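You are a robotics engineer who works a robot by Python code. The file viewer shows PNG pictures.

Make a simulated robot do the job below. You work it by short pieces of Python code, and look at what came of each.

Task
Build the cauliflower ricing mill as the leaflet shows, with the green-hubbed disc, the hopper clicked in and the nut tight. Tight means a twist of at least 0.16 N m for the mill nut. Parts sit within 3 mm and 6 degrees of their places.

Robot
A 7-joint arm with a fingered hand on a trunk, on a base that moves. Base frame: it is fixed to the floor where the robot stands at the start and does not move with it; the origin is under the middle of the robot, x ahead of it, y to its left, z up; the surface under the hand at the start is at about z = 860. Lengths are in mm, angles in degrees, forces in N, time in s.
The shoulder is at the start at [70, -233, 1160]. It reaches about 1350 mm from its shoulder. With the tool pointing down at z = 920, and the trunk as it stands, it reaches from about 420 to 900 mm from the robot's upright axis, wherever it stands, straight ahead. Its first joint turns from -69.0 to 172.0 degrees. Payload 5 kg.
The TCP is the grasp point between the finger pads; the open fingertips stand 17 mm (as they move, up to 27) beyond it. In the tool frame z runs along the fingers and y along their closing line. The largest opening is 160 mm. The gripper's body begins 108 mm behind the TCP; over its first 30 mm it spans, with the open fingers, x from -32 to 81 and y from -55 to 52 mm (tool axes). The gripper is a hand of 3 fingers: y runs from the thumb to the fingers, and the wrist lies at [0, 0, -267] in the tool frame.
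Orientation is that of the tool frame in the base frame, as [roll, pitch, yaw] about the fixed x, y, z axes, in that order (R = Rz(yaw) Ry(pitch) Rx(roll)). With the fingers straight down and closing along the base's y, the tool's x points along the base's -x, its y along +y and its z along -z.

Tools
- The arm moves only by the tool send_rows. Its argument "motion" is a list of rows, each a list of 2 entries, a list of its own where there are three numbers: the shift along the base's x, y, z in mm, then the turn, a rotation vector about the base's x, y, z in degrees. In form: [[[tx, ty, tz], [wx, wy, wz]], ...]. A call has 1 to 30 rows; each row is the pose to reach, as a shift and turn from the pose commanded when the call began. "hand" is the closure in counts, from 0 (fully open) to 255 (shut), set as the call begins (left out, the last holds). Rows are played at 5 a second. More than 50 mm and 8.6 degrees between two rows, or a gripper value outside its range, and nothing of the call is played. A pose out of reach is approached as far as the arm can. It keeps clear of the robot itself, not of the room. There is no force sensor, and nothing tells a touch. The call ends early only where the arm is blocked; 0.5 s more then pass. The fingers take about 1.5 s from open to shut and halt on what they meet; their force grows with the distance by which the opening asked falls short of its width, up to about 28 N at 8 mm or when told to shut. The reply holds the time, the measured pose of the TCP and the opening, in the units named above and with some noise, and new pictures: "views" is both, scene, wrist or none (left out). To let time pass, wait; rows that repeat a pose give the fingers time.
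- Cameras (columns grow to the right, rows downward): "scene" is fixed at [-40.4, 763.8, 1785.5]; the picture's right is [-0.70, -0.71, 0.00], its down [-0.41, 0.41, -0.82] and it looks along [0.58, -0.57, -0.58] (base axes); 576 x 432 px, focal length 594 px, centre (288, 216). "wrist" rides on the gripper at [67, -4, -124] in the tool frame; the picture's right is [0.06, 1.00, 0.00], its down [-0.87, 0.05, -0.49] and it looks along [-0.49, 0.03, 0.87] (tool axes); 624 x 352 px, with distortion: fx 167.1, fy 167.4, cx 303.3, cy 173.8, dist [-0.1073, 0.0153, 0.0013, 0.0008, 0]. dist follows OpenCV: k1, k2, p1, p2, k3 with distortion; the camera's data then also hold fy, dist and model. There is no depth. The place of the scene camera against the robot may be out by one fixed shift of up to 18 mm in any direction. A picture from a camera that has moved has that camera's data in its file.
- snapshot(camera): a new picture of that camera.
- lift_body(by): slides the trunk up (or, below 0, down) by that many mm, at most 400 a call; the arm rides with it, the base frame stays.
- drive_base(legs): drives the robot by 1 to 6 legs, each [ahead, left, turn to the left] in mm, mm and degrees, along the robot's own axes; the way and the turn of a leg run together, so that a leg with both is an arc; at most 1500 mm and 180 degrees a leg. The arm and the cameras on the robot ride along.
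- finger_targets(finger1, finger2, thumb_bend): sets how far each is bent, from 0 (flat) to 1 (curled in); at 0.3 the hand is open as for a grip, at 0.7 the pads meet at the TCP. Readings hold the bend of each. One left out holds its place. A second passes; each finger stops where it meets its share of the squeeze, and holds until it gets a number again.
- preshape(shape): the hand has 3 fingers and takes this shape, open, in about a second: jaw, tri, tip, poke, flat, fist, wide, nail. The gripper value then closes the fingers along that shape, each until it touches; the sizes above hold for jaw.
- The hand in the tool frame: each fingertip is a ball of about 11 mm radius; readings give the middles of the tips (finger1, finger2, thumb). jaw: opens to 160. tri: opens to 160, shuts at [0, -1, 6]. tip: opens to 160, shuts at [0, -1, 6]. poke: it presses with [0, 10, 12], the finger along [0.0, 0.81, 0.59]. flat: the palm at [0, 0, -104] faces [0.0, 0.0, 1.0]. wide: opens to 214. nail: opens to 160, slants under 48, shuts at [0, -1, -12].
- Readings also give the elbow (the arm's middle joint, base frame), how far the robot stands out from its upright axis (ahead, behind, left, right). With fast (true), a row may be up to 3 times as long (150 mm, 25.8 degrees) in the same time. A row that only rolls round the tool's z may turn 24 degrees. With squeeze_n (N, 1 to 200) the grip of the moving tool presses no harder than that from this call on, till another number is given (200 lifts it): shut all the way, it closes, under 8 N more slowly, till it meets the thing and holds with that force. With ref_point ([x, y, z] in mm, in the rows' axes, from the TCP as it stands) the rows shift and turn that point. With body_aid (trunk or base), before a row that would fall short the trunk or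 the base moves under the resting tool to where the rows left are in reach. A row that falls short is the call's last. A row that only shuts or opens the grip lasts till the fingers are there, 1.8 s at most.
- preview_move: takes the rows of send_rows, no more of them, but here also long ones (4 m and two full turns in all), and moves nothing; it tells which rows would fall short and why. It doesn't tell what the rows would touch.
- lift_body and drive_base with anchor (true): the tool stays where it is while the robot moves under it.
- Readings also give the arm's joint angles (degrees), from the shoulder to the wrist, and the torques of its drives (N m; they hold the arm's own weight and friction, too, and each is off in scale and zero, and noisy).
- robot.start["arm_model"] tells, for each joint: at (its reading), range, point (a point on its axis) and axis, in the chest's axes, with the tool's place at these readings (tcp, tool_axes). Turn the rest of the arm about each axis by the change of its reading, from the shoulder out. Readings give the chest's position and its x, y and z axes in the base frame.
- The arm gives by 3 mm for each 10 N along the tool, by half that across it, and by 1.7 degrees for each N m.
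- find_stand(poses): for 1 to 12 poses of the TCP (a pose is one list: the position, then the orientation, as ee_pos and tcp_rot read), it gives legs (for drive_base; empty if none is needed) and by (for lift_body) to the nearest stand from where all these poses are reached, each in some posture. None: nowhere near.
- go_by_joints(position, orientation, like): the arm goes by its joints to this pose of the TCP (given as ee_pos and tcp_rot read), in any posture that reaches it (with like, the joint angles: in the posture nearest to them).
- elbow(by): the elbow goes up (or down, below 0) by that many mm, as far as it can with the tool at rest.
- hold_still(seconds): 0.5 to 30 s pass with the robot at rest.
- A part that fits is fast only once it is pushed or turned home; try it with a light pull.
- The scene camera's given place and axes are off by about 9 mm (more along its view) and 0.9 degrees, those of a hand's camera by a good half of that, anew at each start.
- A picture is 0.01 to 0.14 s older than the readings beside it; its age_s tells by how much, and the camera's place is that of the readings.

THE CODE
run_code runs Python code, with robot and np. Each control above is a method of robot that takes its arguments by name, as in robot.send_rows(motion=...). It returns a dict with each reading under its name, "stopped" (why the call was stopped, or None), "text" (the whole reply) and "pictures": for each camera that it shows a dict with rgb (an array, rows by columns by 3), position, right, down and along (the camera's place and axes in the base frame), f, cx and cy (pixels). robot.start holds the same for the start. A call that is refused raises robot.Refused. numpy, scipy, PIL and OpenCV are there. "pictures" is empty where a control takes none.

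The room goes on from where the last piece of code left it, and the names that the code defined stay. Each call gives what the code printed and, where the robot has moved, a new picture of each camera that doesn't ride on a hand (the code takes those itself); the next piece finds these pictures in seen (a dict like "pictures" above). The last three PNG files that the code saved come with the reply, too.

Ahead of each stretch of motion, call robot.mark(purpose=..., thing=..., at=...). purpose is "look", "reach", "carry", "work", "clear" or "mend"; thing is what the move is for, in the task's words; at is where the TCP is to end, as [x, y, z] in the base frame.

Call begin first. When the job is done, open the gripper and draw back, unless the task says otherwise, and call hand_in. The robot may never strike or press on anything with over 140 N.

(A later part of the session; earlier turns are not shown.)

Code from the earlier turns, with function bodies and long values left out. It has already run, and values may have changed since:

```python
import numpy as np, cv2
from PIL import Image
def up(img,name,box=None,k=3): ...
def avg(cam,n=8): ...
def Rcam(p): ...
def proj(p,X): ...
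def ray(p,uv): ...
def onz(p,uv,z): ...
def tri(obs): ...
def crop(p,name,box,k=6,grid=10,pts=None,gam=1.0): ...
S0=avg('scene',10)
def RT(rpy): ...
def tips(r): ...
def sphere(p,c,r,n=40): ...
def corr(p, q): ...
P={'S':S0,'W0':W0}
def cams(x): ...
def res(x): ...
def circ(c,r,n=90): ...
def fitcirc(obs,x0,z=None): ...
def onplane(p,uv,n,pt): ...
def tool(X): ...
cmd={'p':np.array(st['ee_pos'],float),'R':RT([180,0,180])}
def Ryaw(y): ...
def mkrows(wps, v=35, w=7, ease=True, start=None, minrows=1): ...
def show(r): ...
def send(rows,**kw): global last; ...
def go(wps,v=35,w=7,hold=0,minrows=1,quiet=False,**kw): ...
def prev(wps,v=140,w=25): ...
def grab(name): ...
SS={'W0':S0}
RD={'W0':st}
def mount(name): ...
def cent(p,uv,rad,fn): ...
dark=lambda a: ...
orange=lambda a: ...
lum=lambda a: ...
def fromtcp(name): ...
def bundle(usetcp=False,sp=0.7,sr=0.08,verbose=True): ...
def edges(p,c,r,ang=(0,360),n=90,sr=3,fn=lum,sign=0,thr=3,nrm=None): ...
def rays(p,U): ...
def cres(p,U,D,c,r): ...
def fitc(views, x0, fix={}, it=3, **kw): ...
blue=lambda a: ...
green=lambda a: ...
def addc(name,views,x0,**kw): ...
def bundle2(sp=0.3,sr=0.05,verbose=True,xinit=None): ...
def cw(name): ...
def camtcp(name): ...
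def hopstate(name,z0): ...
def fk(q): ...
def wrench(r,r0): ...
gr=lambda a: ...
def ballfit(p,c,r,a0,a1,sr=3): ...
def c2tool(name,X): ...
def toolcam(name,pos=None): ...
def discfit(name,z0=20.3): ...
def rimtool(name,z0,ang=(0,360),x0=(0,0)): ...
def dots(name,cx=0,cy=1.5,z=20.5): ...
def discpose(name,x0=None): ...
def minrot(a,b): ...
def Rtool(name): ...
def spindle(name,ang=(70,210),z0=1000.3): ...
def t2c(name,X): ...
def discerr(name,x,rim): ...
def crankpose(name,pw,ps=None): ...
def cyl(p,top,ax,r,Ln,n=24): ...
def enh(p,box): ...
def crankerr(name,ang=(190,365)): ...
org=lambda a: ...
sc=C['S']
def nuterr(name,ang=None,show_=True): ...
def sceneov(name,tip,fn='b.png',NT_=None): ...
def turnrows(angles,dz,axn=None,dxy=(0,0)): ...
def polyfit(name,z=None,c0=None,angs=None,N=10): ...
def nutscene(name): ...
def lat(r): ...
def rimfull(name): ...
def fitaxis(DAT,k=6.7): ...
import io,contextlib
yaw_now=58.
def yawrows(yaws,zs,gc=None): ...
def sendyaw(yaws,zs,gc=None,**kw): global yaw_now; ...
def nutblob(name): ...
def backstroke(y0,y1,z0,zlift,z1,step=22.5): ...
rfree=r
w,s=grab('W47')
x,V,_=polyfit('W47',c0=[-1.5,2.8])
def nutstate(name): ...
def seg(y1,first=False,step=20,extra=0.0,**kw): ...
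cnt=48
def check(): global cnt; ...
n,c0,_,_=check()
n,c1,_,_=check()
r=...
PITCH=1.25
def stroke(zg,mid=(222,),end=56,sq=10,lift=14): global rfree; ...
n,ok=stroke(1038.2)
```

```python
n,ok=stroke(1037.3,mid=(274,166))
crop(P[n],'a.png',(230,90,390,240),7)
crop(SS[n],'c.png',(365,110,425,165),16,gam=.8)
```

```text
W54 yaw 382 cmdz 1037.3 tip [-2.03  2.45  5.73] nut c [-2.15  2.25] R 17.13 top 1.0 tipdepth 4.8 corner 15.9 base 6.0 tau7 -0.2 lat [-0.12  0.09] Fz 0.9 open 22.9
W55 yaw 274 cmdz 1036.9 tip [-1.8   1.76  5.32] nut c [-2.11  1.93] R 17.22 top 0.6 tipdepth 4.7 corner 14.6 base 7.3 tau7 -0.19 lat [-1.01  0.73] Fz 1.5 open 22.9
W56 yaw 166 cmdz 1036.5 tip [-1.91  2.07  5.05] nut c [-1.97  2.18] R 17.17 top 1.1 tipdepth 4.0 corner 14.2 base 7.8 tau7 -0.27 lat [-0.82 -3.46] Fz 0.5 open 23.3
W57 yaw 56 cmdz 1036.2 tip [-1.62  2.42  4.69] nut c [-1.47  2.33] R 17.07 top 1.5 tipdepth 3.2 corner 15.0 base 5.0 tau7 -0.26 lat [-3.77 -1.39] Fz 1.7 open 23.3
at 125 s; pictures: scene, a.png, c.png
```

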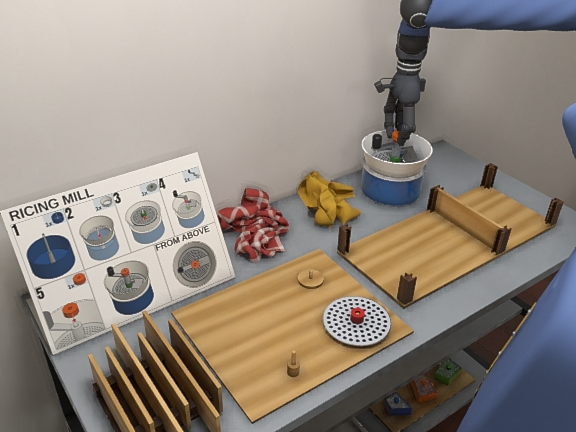

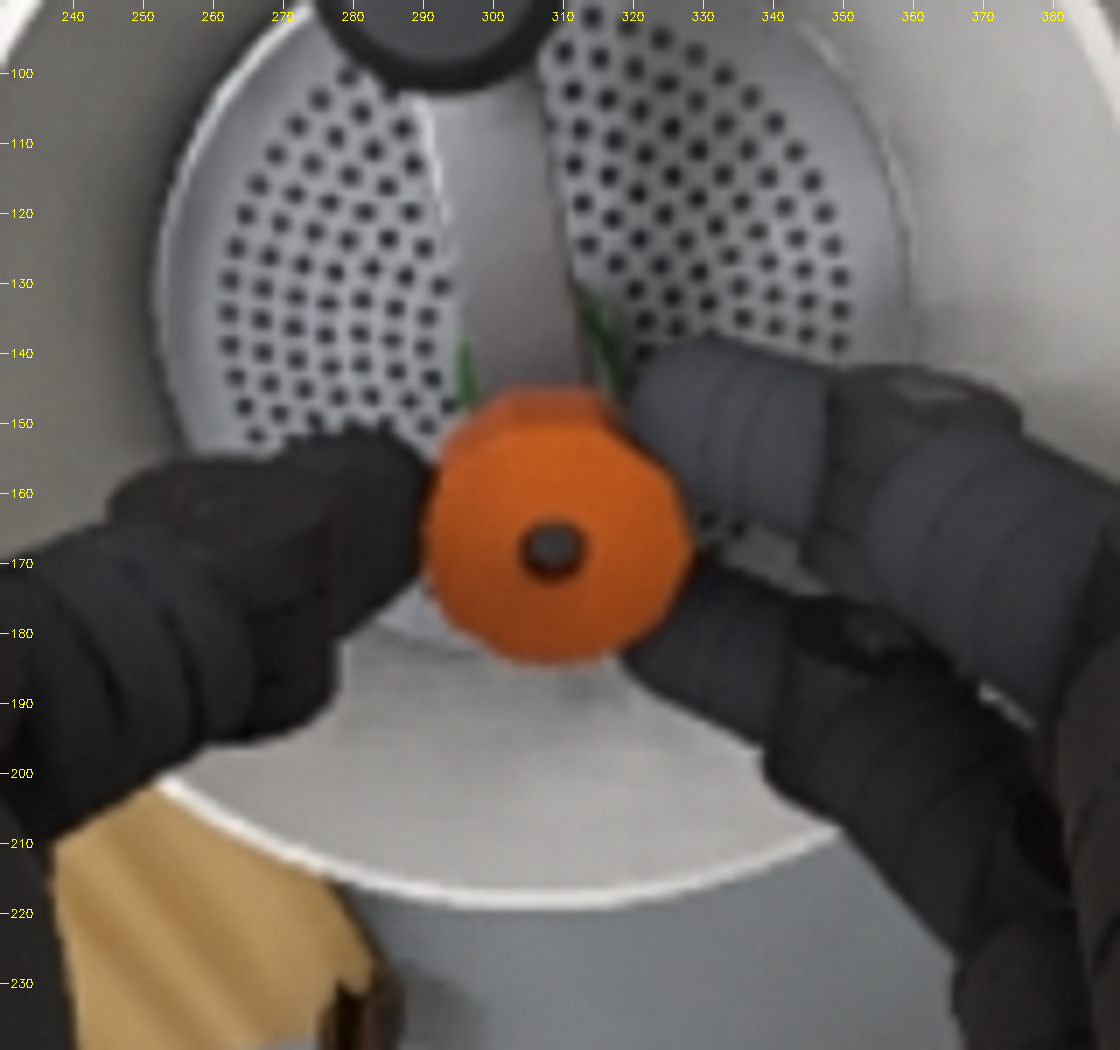

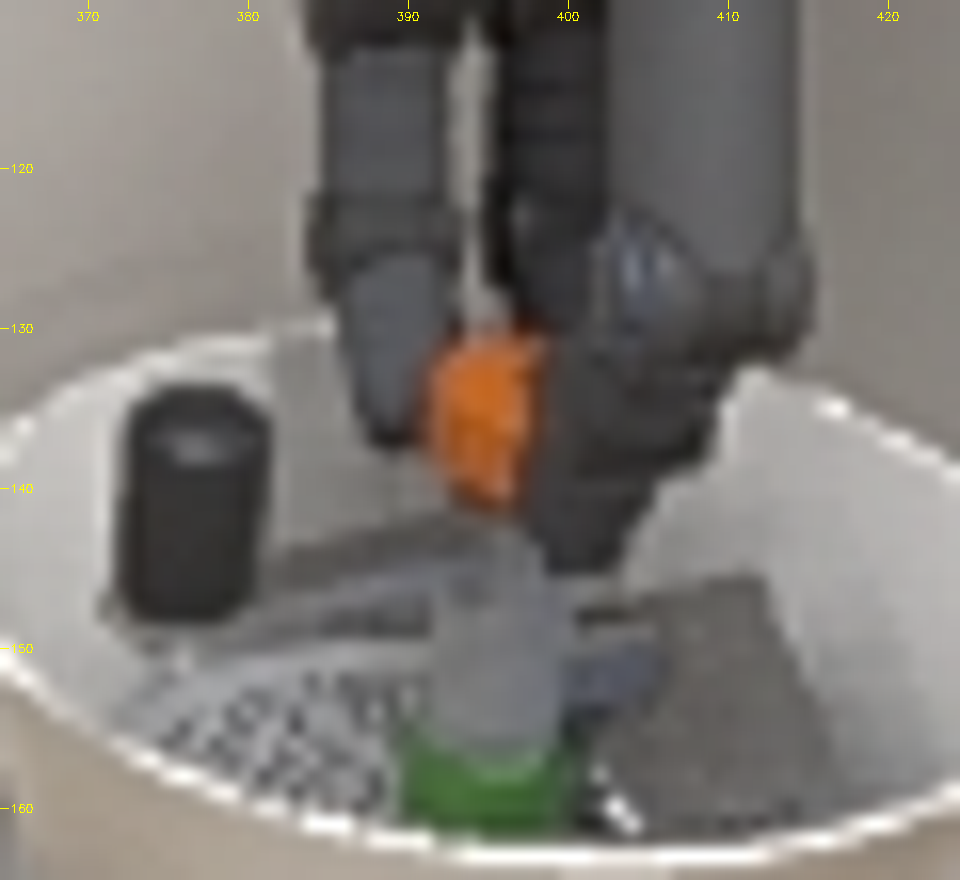

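```python
n,ok=stroke(1036.0,mid=(220,))
crop(P[n],'a.png',(230,90,390,240),7)
crop(SS[n],'c.png',(365,110,425,165),16,gam=.8)
```

```text
W58 yaw 382 cmdz 1036.0 tip [-0.69  1.72  3.4 ] nut c [-1.09  1.63] R 17.29 top 0.4 tipdepth 3.0 corner 18.4 base 3.4 tau7 -0.22 lat [0.32 0.78] Fz 0.2 open 24.4
W59 yaw 220 cmdz 1035.4 tip [-3.26  2.31  3.81] nut c [-3.37  2.56] R 17.16 top 1.0 tipdepth 2.8 corner 22.7 base 17.2 tau7 -0.09 lat [4.56 0.34] Fz 0.6 open 24.5
STOP: load or slip
at 134 s; pictures: scene, a.png, c.png
```

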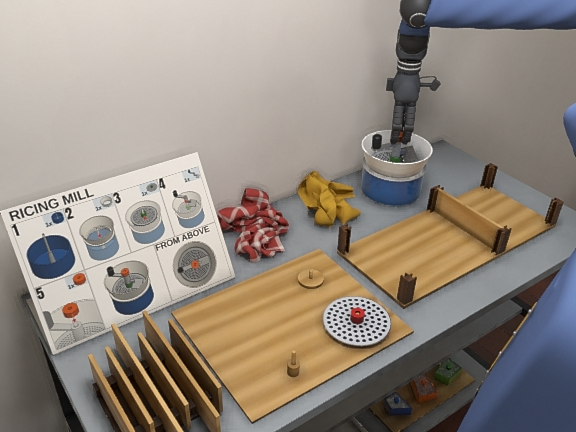

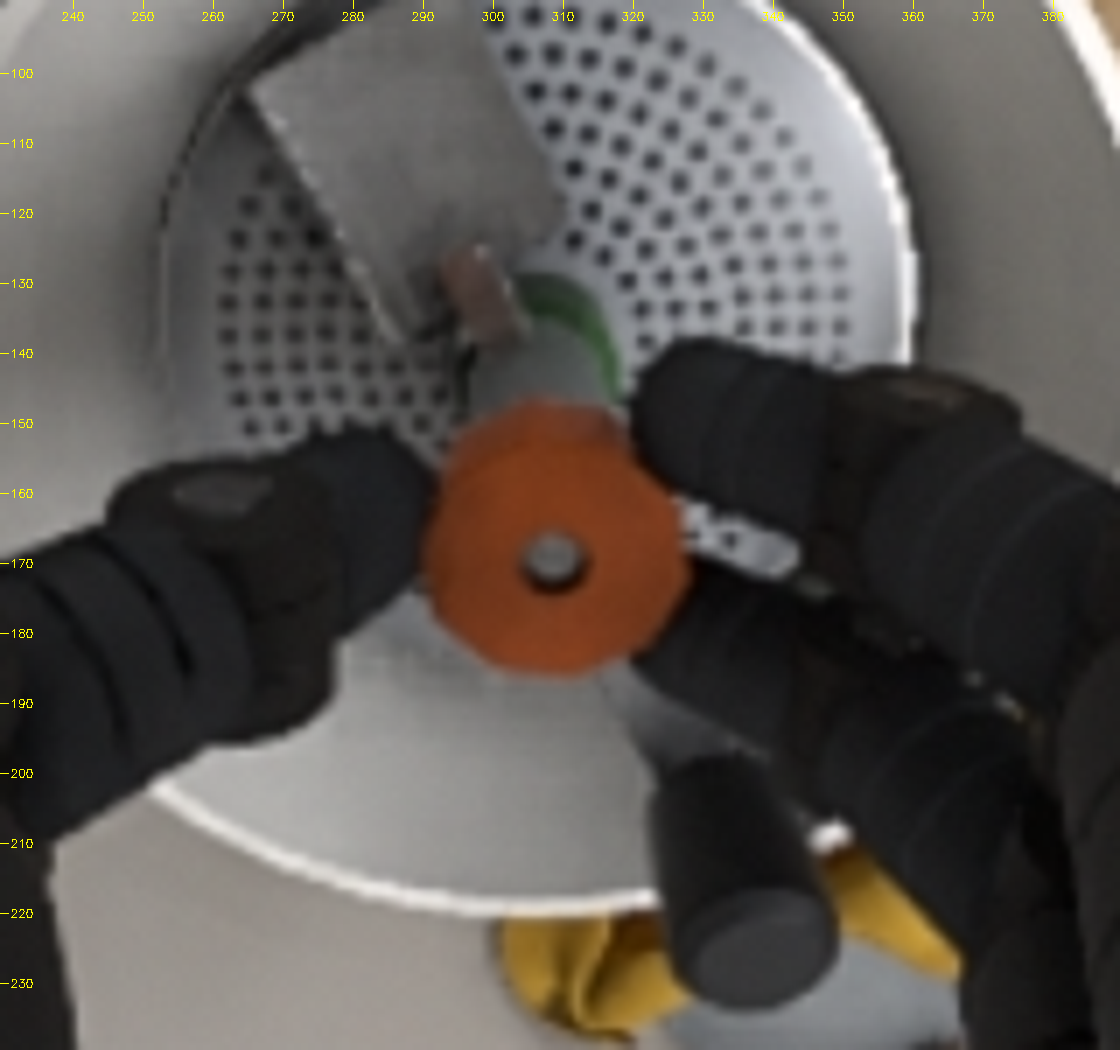

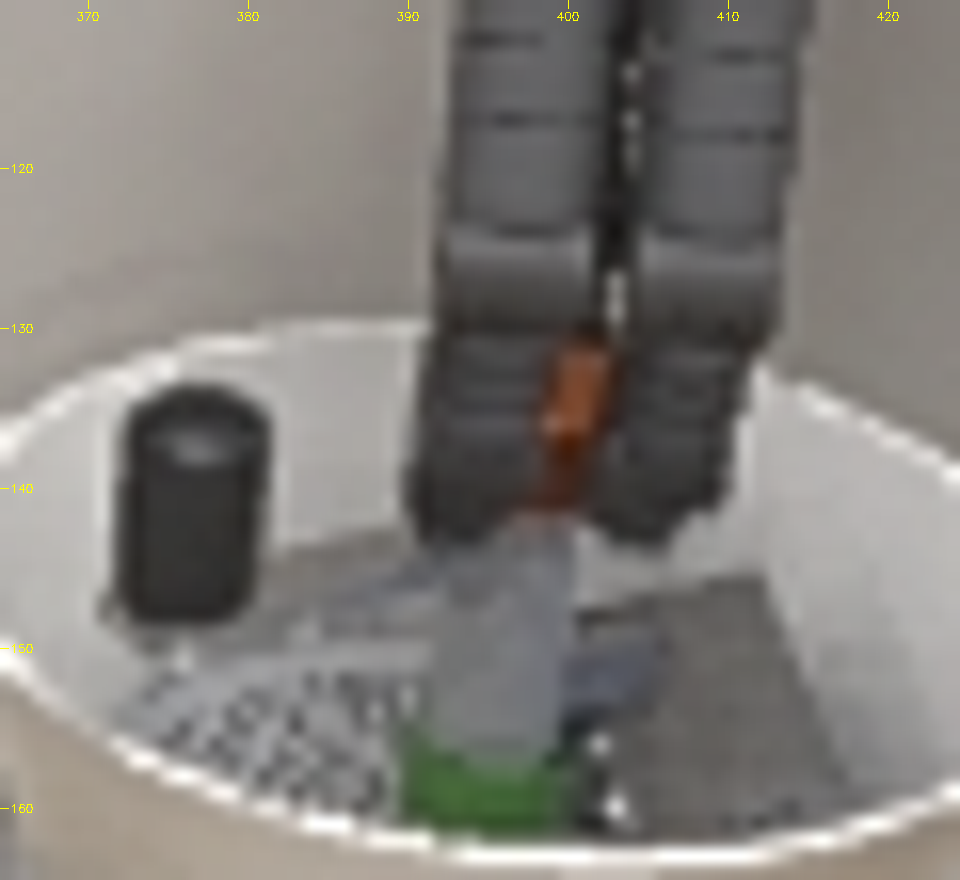

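```python
ts=[]
for i in range(2):
    r=robot.hold_still(seconds=0.5); last=r; ts.append(r['joint torques'][6]); print(r['joint torques'],r['fingertips'],r['tcp_rot'],r['joint angles'][6])
n,_,_,_=check()
print([ (k,RD[k]['joint torques'][6]) for k in RD if int(k[1:])>=37])
crop(P['W58'],'a.png',(260,120,360,210),11)
crop(P[n],'b.png',(260,120,360,210),11)
```

```text
[37.41, -23.16, 16.67, -8.79, 1.21, -0.46, -0.23] [[15.5, 21.0, 6.6], [-14.7, 23.0, 7.4], [0.3, -23.1, 4.6]] [179.7, 0.0, -140.2] -1.7
[37.69, -22.68, 16.89, -8.58, 1.13, -0.55, -0.22] [[15.5, 21.0, 6.6], [-14.7, 23.0, 7.4], [0.3, -23.1, 4.6]] [179.7, 0.0, -140.2] -1.7
W60 yaw 220 cmdz 1035.4 tip [-3.25  2.35  3.94] nut c [-3.23  2.49] R 17.10 top 1.2 tipdepth 2.7 corner 21.3 base 18.5 tau7 -0.22 lat [ 4.69 -0.52] Fz 0.3 open 23.4
[('W37', -0.21), ('W38', -0.17), ('W39', -0.24), ('W40', -0.18), ('W41', -0.19), ('W42', -0.47), ('W43', -0.26), ('W44', -0.31), ('W45', -0.19), ('W46', -0.13), ('W47', -0.14), ('W48', -0.2), ('W49', -0.24), ('W50', -0.15), ('W51', -0.24), ('W52', -0.27), ('W53', -0.35), ('W54', -0.2), ('W55', -0.19), ('W56', -0.27), ('W57', -0.26), ('W58', -0.22), ('W59', -0.09), ('W60', -0.22)]
at 135 s; pictures: scene, a.png, b.png
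```

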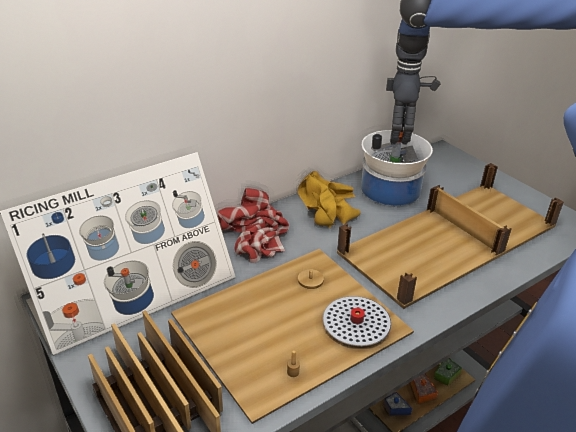

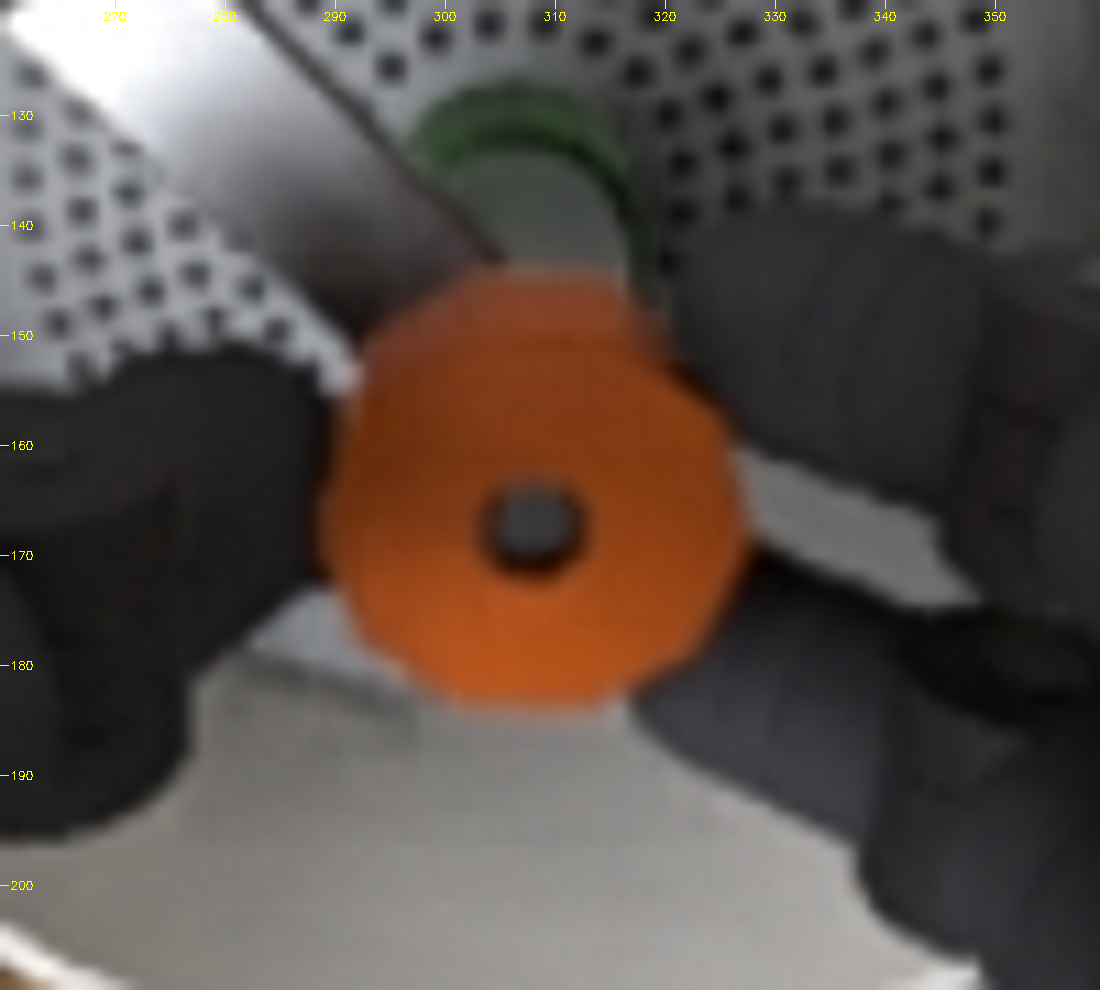

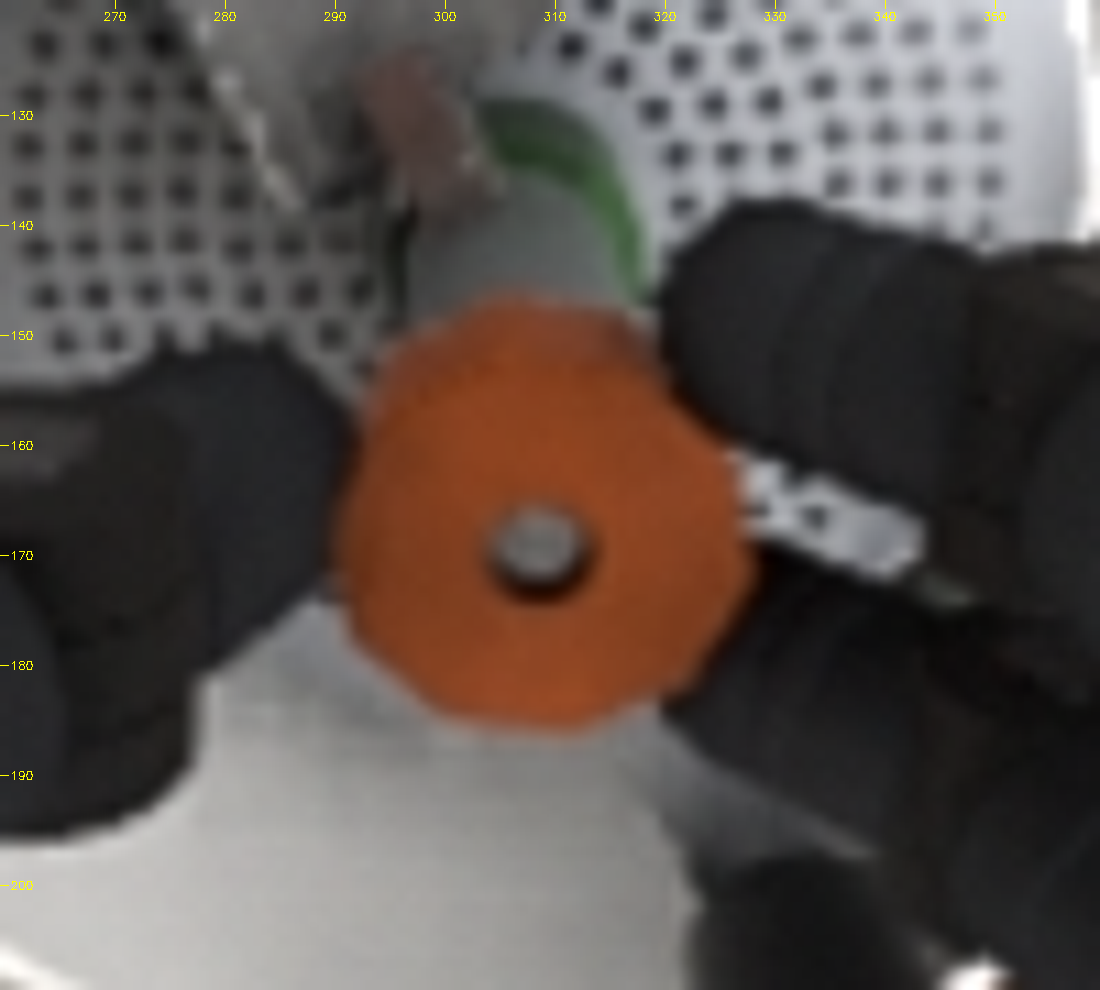

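```python
r=seg(202,step=9); n,c1,_,_=check()
crop(P[n],'a.png',(260,120,360,210),11)
```

```text
W61 yaw 202 cmdz 1035.4 tip [-2.18  2.61  3.89] nut c [-2.09  2.7 ] R 17.24 top 1.4 tipdepth 2.5 corner 11.2 base 10.9 tau7 -0.03 lat [ 3.51 -2.78] Fz -0.1 open 23.3
at 136 s; pictures: scene, a.png
```

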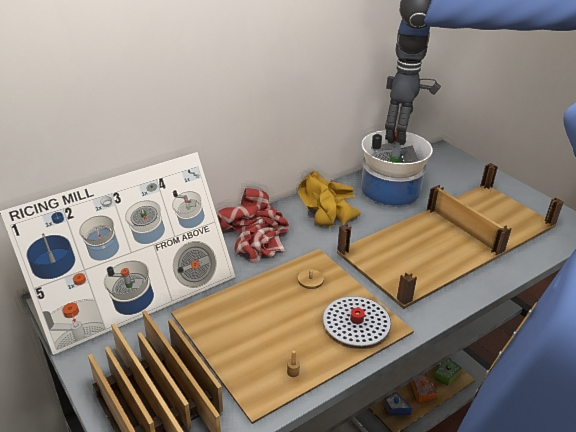

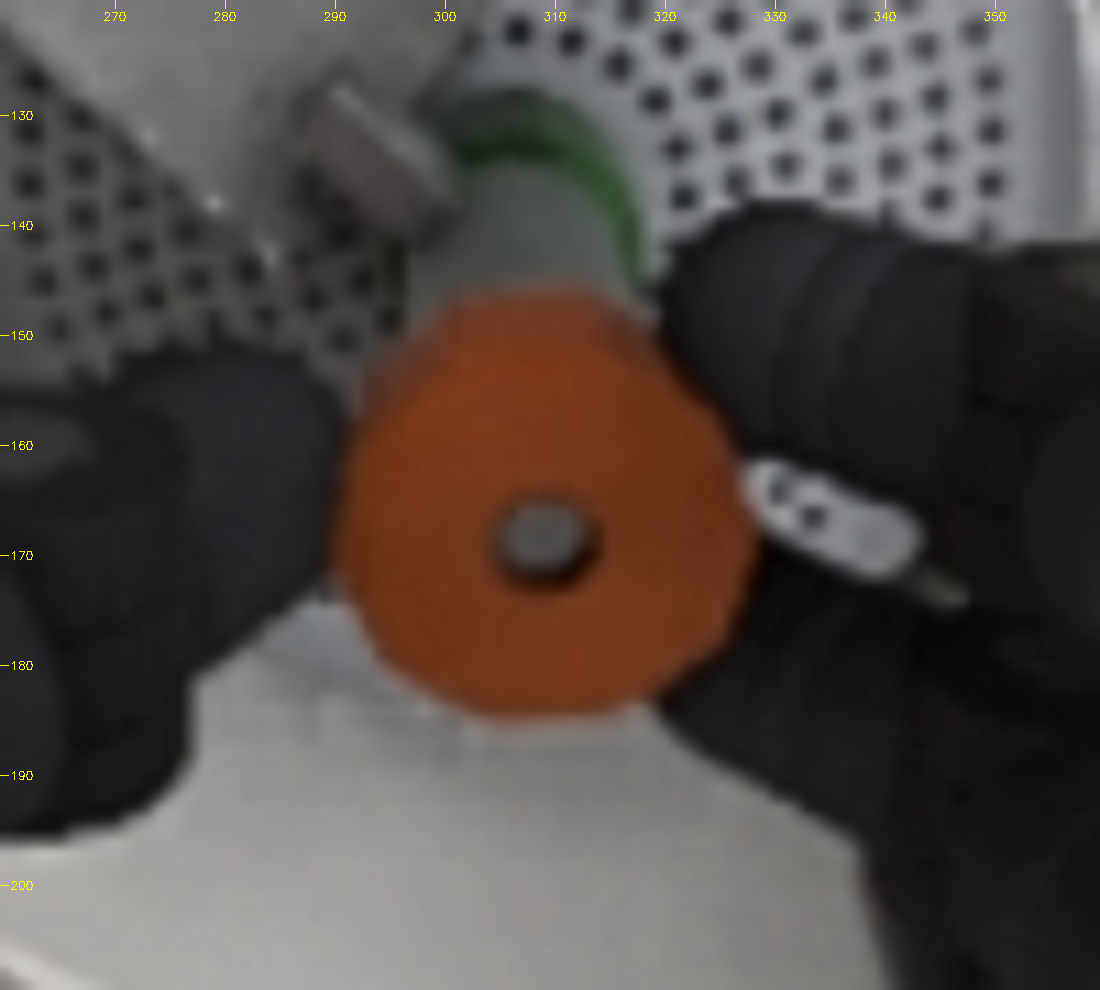

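```python
r=sendyaw([202,202,202],[cmd['p'][2]]*3,hand=255,squeeze_n=20); n,c1,_,_=check()
r=sendyaw([198,194,191],[cmd['p'][2]]*3); n,c1,_,_=check()
crop(P[n],'a.png',(260,120,360,210),11,gam=.7)
crop(SS[n],'c.png',(350,110,445,210),10,gam=.8)
```

```text
W62 yaw 202 cmdz 1035.4 tip [-2.22  2.65  3.54] nut c [-2.29  2.85] R 17.15 top 1.1 tipdepth 2.5 corner 8.2 base 14.0 tau7 0.09 lat [ 2.3  -1.63] Fz 0.4 open 23.4
W63 yaw 191 cmdz 1035.4 tip [-2.86  2.34  3.45] nut c [-2.9   2.49] R 17.12 top 1.1 tipdepth 2.3 corner 5.8 base 5.9 tau7 0.09 lat [ 2.92 -1.12] Fz -0.6 open 23.7
at 138 s; pictures: scene, a.png, c.png
```

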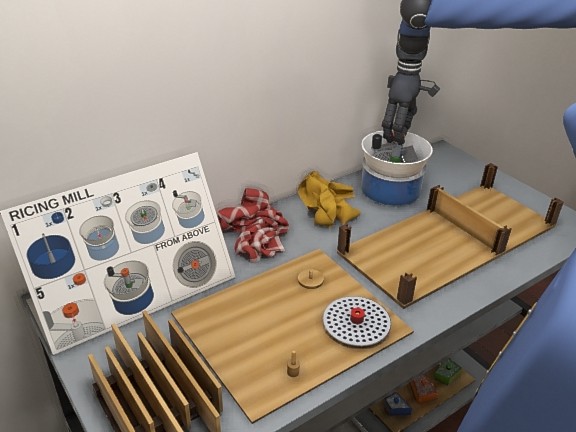

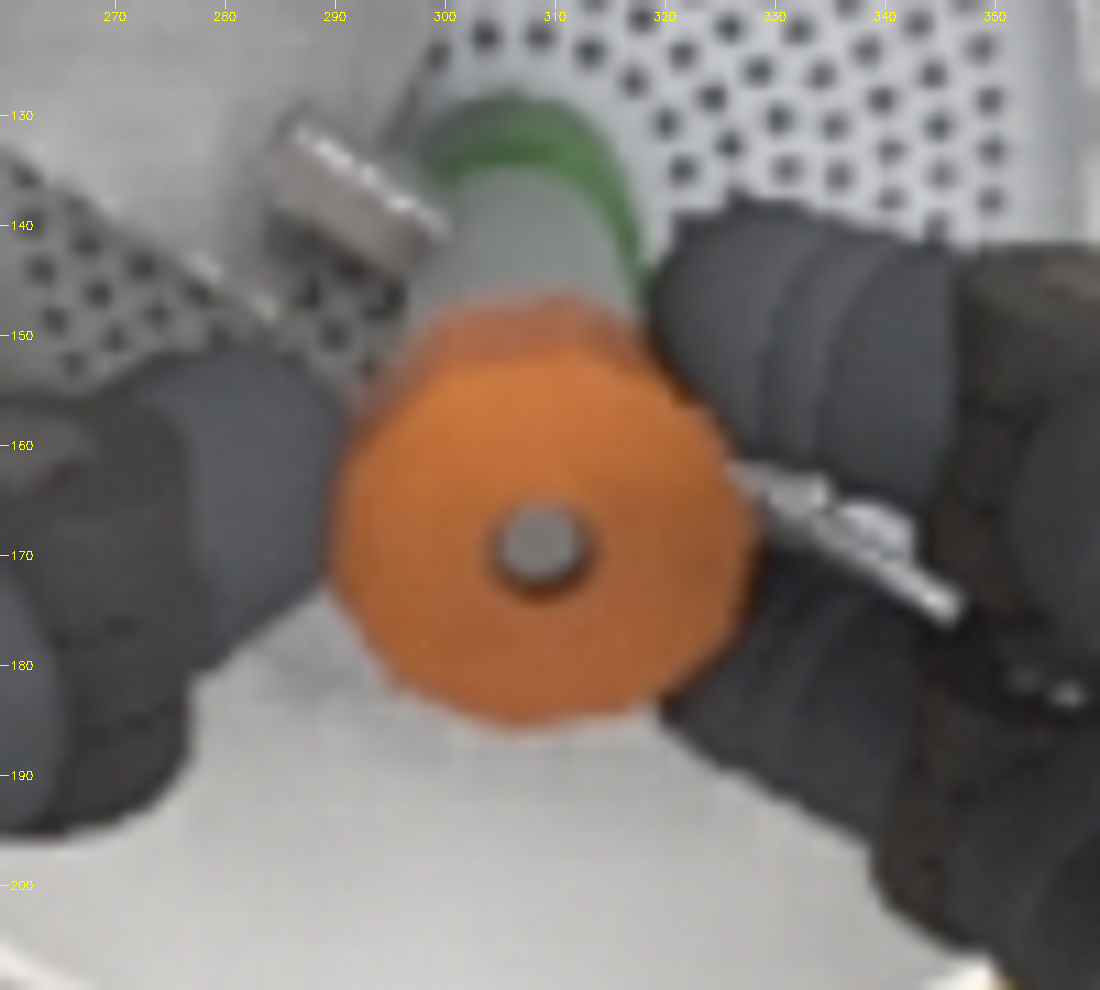

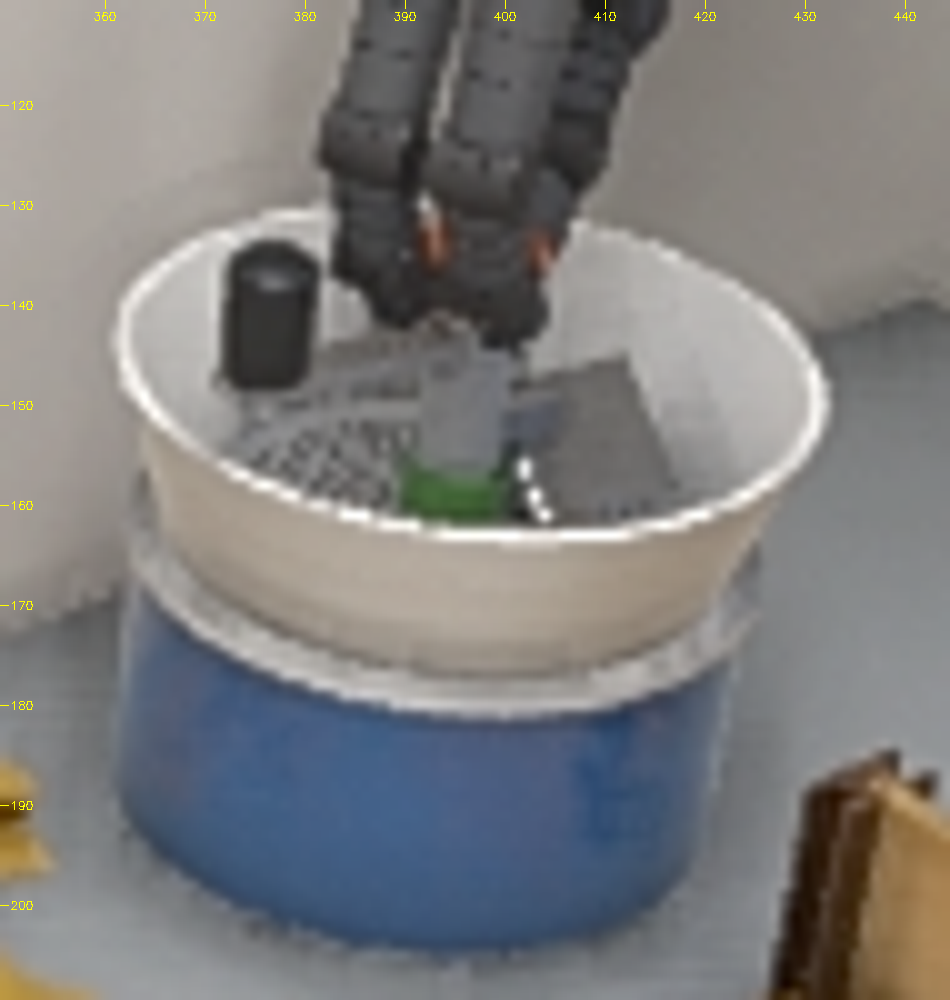

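```python
for i in range(2):
    r=robot.hold_still(seconds=0.5); last=r; print(r['joint torques'],r['tcp_rot'],r['joint angles'][6])
n,_,_,_=check()
base=[RD[k]['joint torques'][6] for k in RD if int(k[1:])<=58 and k!='W42']; print('free',np.mean(base),np.std(base))
crop(P[n],'a.png',(260,120,360,210),11,gam=.7)
```

```text
[37.1, -22.84, 16.5, -9.43, 1.08, -0.41, 0.1] [179.8, 0.0, -168.5] 27.1
[37.26, -23.09, 16.8, -9.01, 1.19, -0.42, 0.17] [179.8, -0.1, -168.5] 27.1
W64 yaw 191 cmdz 1035.4 tip [-2.6   2.2   3.55] nut c [-2.75  2.36] R 17.14 top 0.9 tipdepth 2.7 corner 4.4 base 7.2 tau7 0.17 lat [4.54 0.02] Fz -0.0 open 23.7
free -0.22499999999999998 0.043001603819328445
at 139 s; pictures: scene, a.png
```

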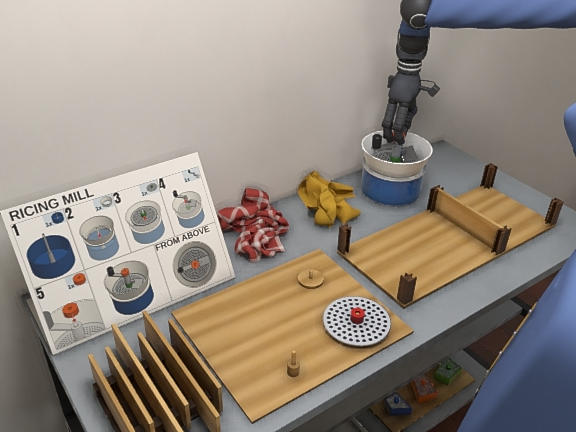

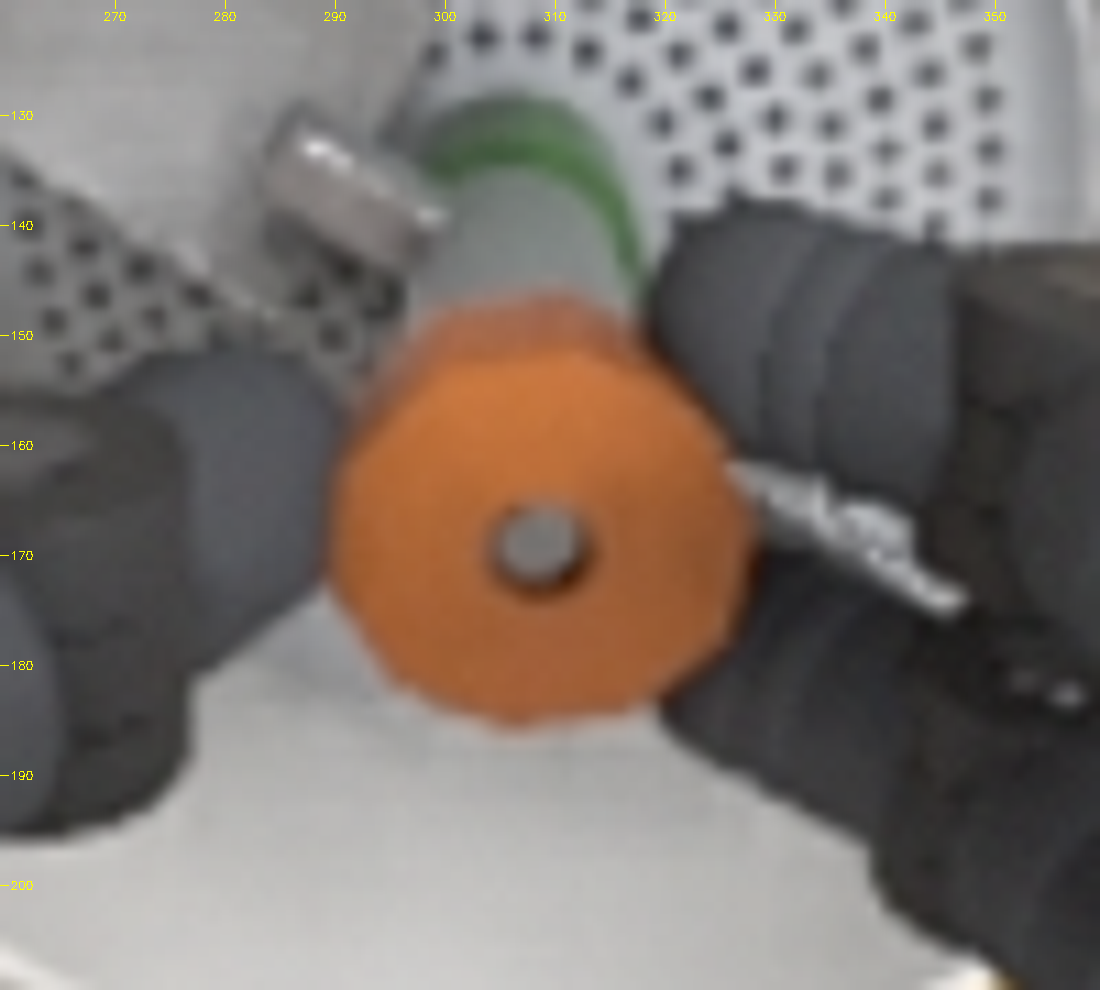

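```python
robot.mark(purpose='clear',thing='mill nut',at=[746,-476,1085])
r=send([[[0,0,z],[0,0,0]] for z in (0,0,3,12,26,40,48)],hand=197); show(r)
w,s=grab('W65')
with contextlib.redirect_stdout(io.StringIO()): tt=rimfull('W65')
print(tt); x,V,_=polyfit('W65',z=tt[2]-2.5,c0=tt[:2])
crop(w,'a.png',(215,35,405,225),7,pts=V)
c=cw('W65'); tip=t2c('W65',tt); dS=np.array([397.8,135.0])-proj(sc,tip)[0]
crop(s,'b.png',(365,110,425,165),18,gam=.8)
crop(s,'c.png',(380,120,415,152),28,pts=np.vstack([proj(sc,circ(tip+[0,0,2.5],16.7,40)),proj(sc,circ(tip+[0,0,-13],16.7,40)),proj(sc,circ(tip-[0,0,17.4],11.4,30))])+dS)
```

```text
t 141.6 pos [745.6, -474.5, 1085.1] rot [179.9, 0.0, -168.9] open 37.4 stop None
  q [143.2, 46.9, -138.4, 95.9, -82.1, 32.3, 25.2] tau [35.12, -22.02, 14.65, -8.33, -0.04, 0.31, -0.32] tips [[14.9, 28.8, 6.3], [-15.0, 29.7, 5.8], [-0.2, -30.4, 4.9]]
[-3.47  3.06 51.81]
W65 c [-3.18  3.34] R 17.33 corner in tool 1.6 yaw -168.9 corner in base 9.5 cost 3.73 157
at 142 s; pictures: scene, a.png, b.png, c.png
```

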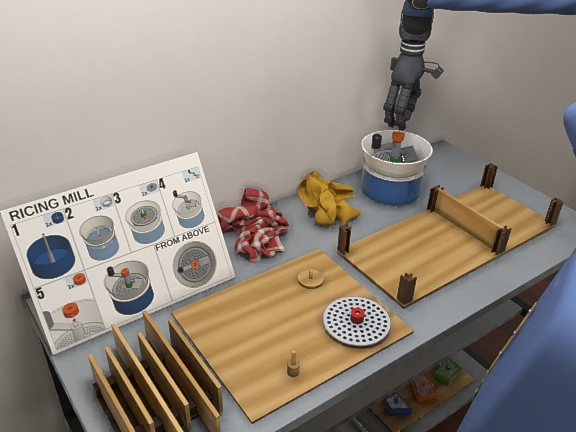

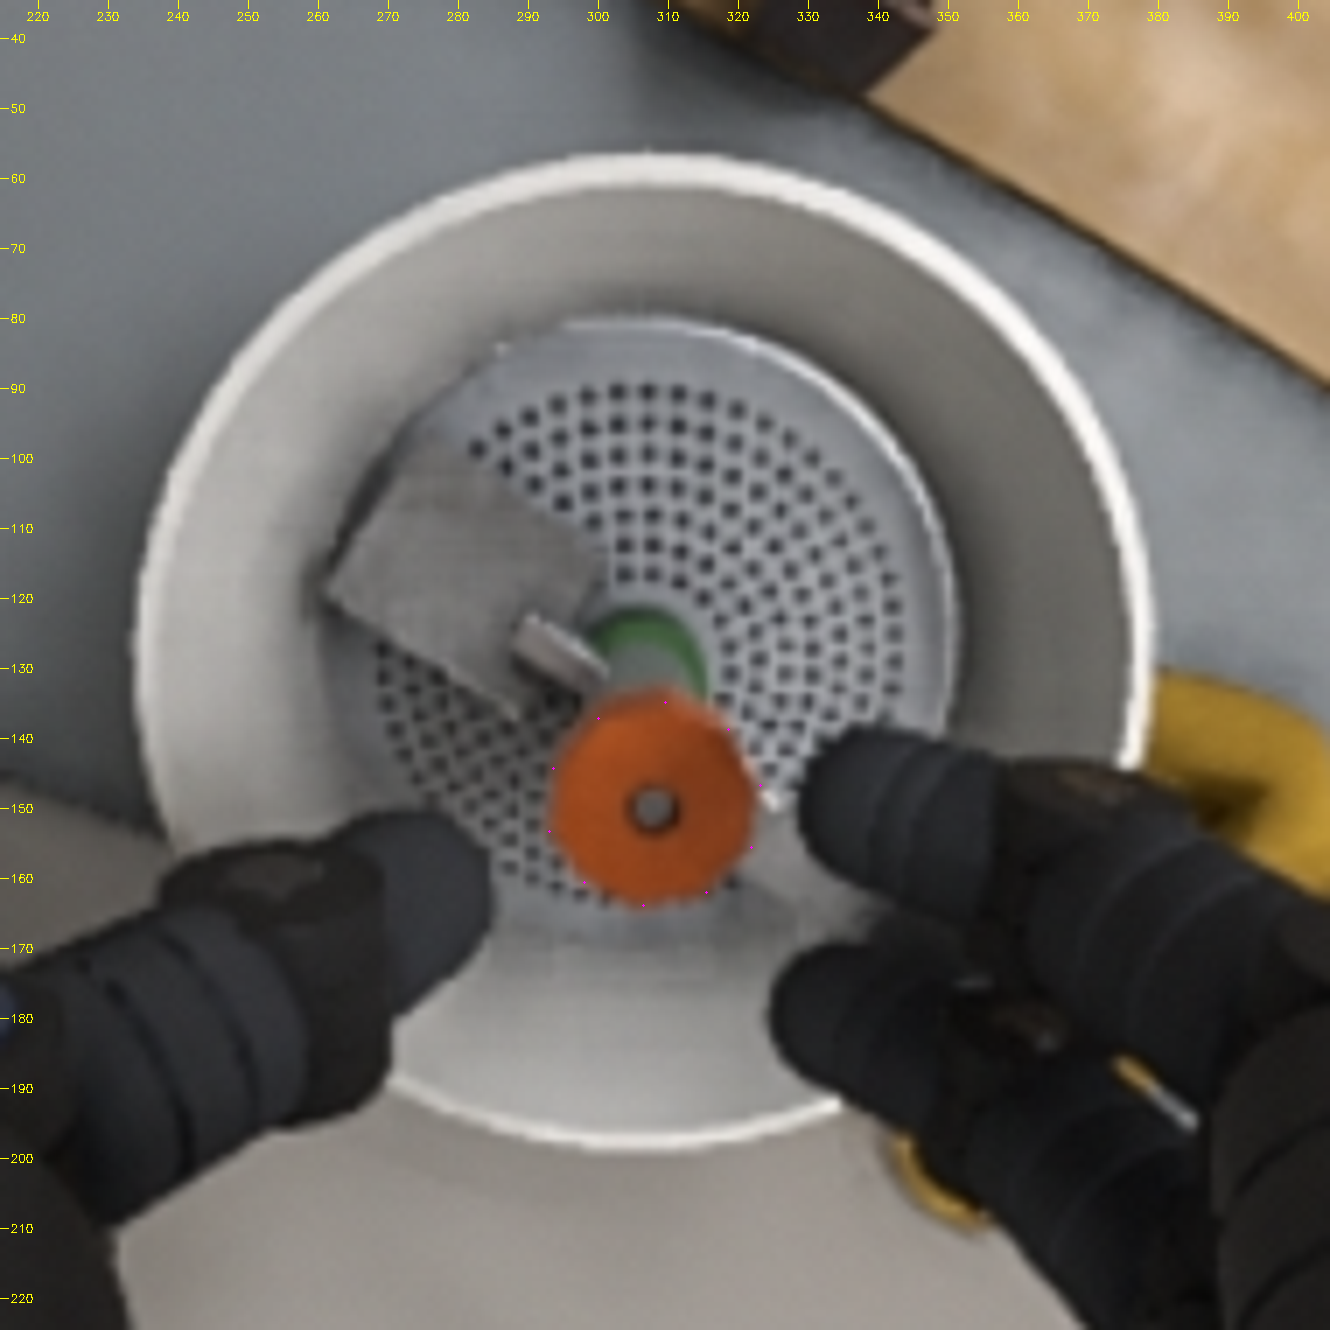

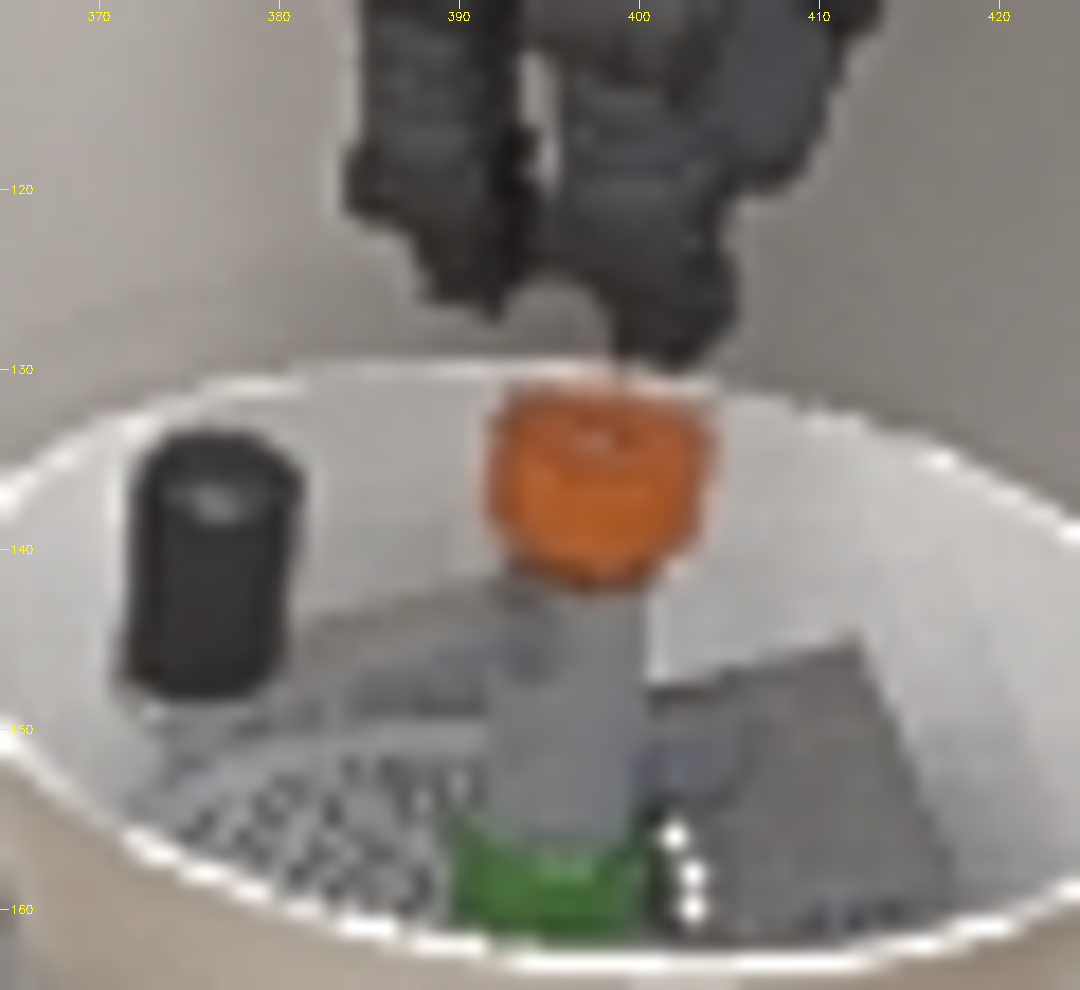

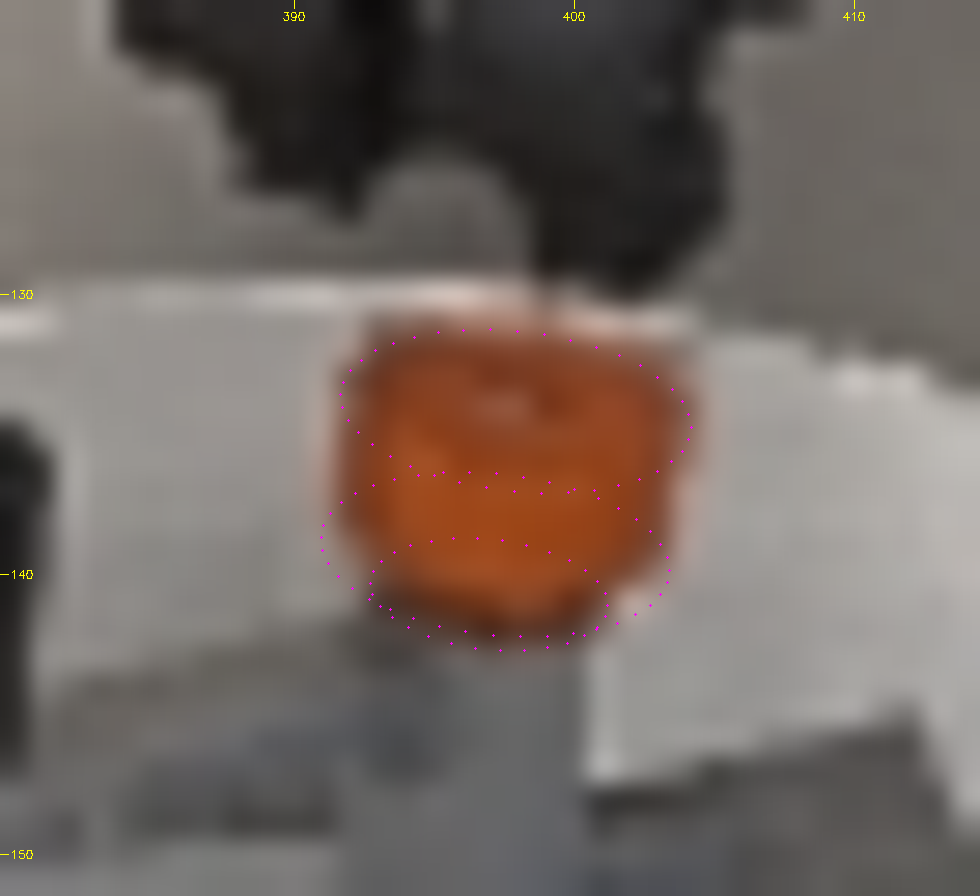

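```python
res_=[]
for i in range(2):
    r=robot.hold_still(seconds=1.0); last=r; n='W%d'%(66+i); grab(n)
    with contextlib.redirect_stdout(io.StringIO()): tt=rimfull(n)
    x,V,_=polyfit(n,z=tt[2]-2.5,c0=tt[:2])
a=np.hstack([P[k]['rgb'][128:170,288:330] for k in ('W65','W66','W67')])
crop(a,'a.png',(0,0,126,42),11,grid=0,gam=.7)
```

```text
W66 c [-3.09  3.33] R 17.31 corner in tool 1.2 yaw -168.8 corner in base 10.0 cost 3.93 159
W67 c [-3.15  3.27] R 17.34 corner in tool 2.2 yaw -168.8 corner in base 8.9 cost 3.95 160
at 144 s; pictures: scene, a.png
```

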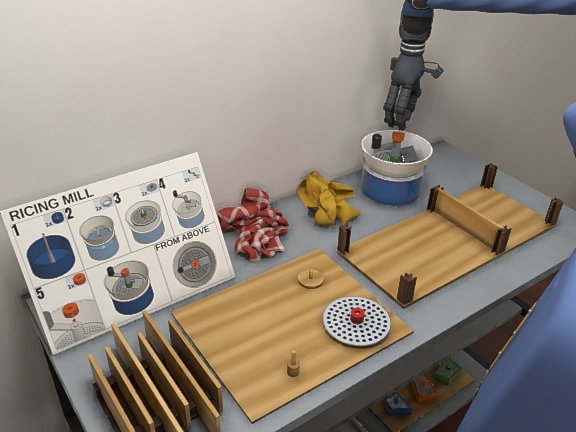

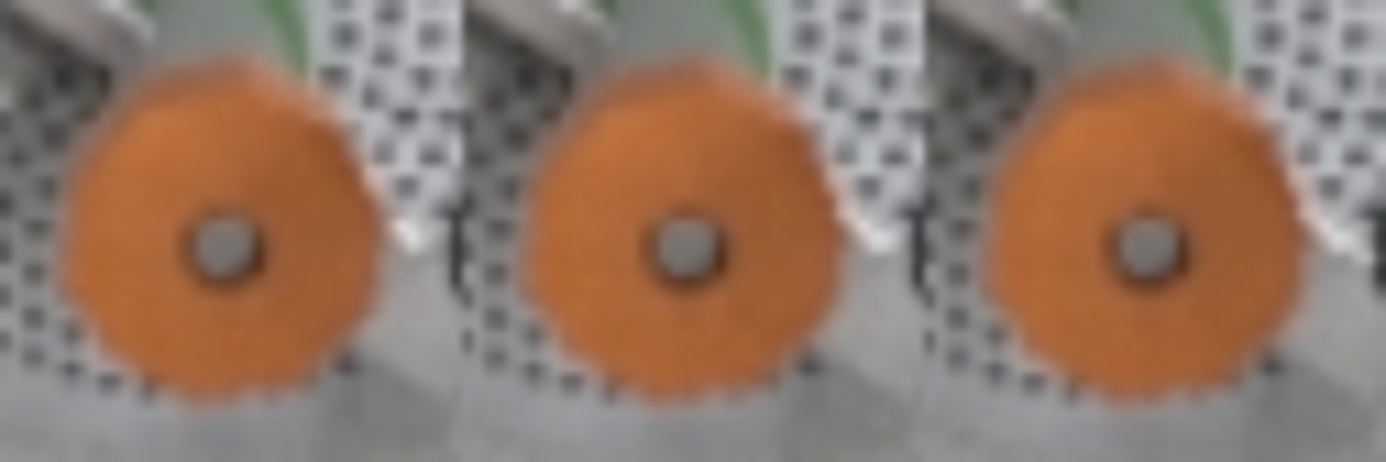

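```python
robot.mark(purpose='clear',thing='ricing mill',at=[620,-420,1150])
r=go([((730,-470,1120),cmd['R']),((620,-420,1150),cmd['R'])],v=32,hand=0)
w,s=grab('W68')
crop(s,'a.png',(340,100,460,220),8,grid=0)
d=np.abs(s['rgb'].astype(int)-S0['rgb'].astype(int)).max(-1).clip(0,85).astype(np.uint8)*3
Image.fromarray(d).resize((1152,864)).save('b.png')
crop(w,'c.png',(0,0,624,352),2,grid=0)
```

```text
t 145.4 pos [617.0, -420.5, 1150.0] rot [180.0, 0.0, -168.9] open 159.9 stop None
  q [158.0, 49.3, -139.8, 112.9, -84.1, 38.1, 35.8] tau [26.14, -25.49, 13.5, -9.04, -0.12, 0.29, -0.19] tips [[14.5, 90.4, 6.0], [-15.0, 89.9, 6.4], [-0.1, -91.8, 4.0]]
  cmd [ 620. -420. 1150.] err [-3.  -0.5  0. ]
at 145 s; pictures: scene, a.png, b.png, c.png
```

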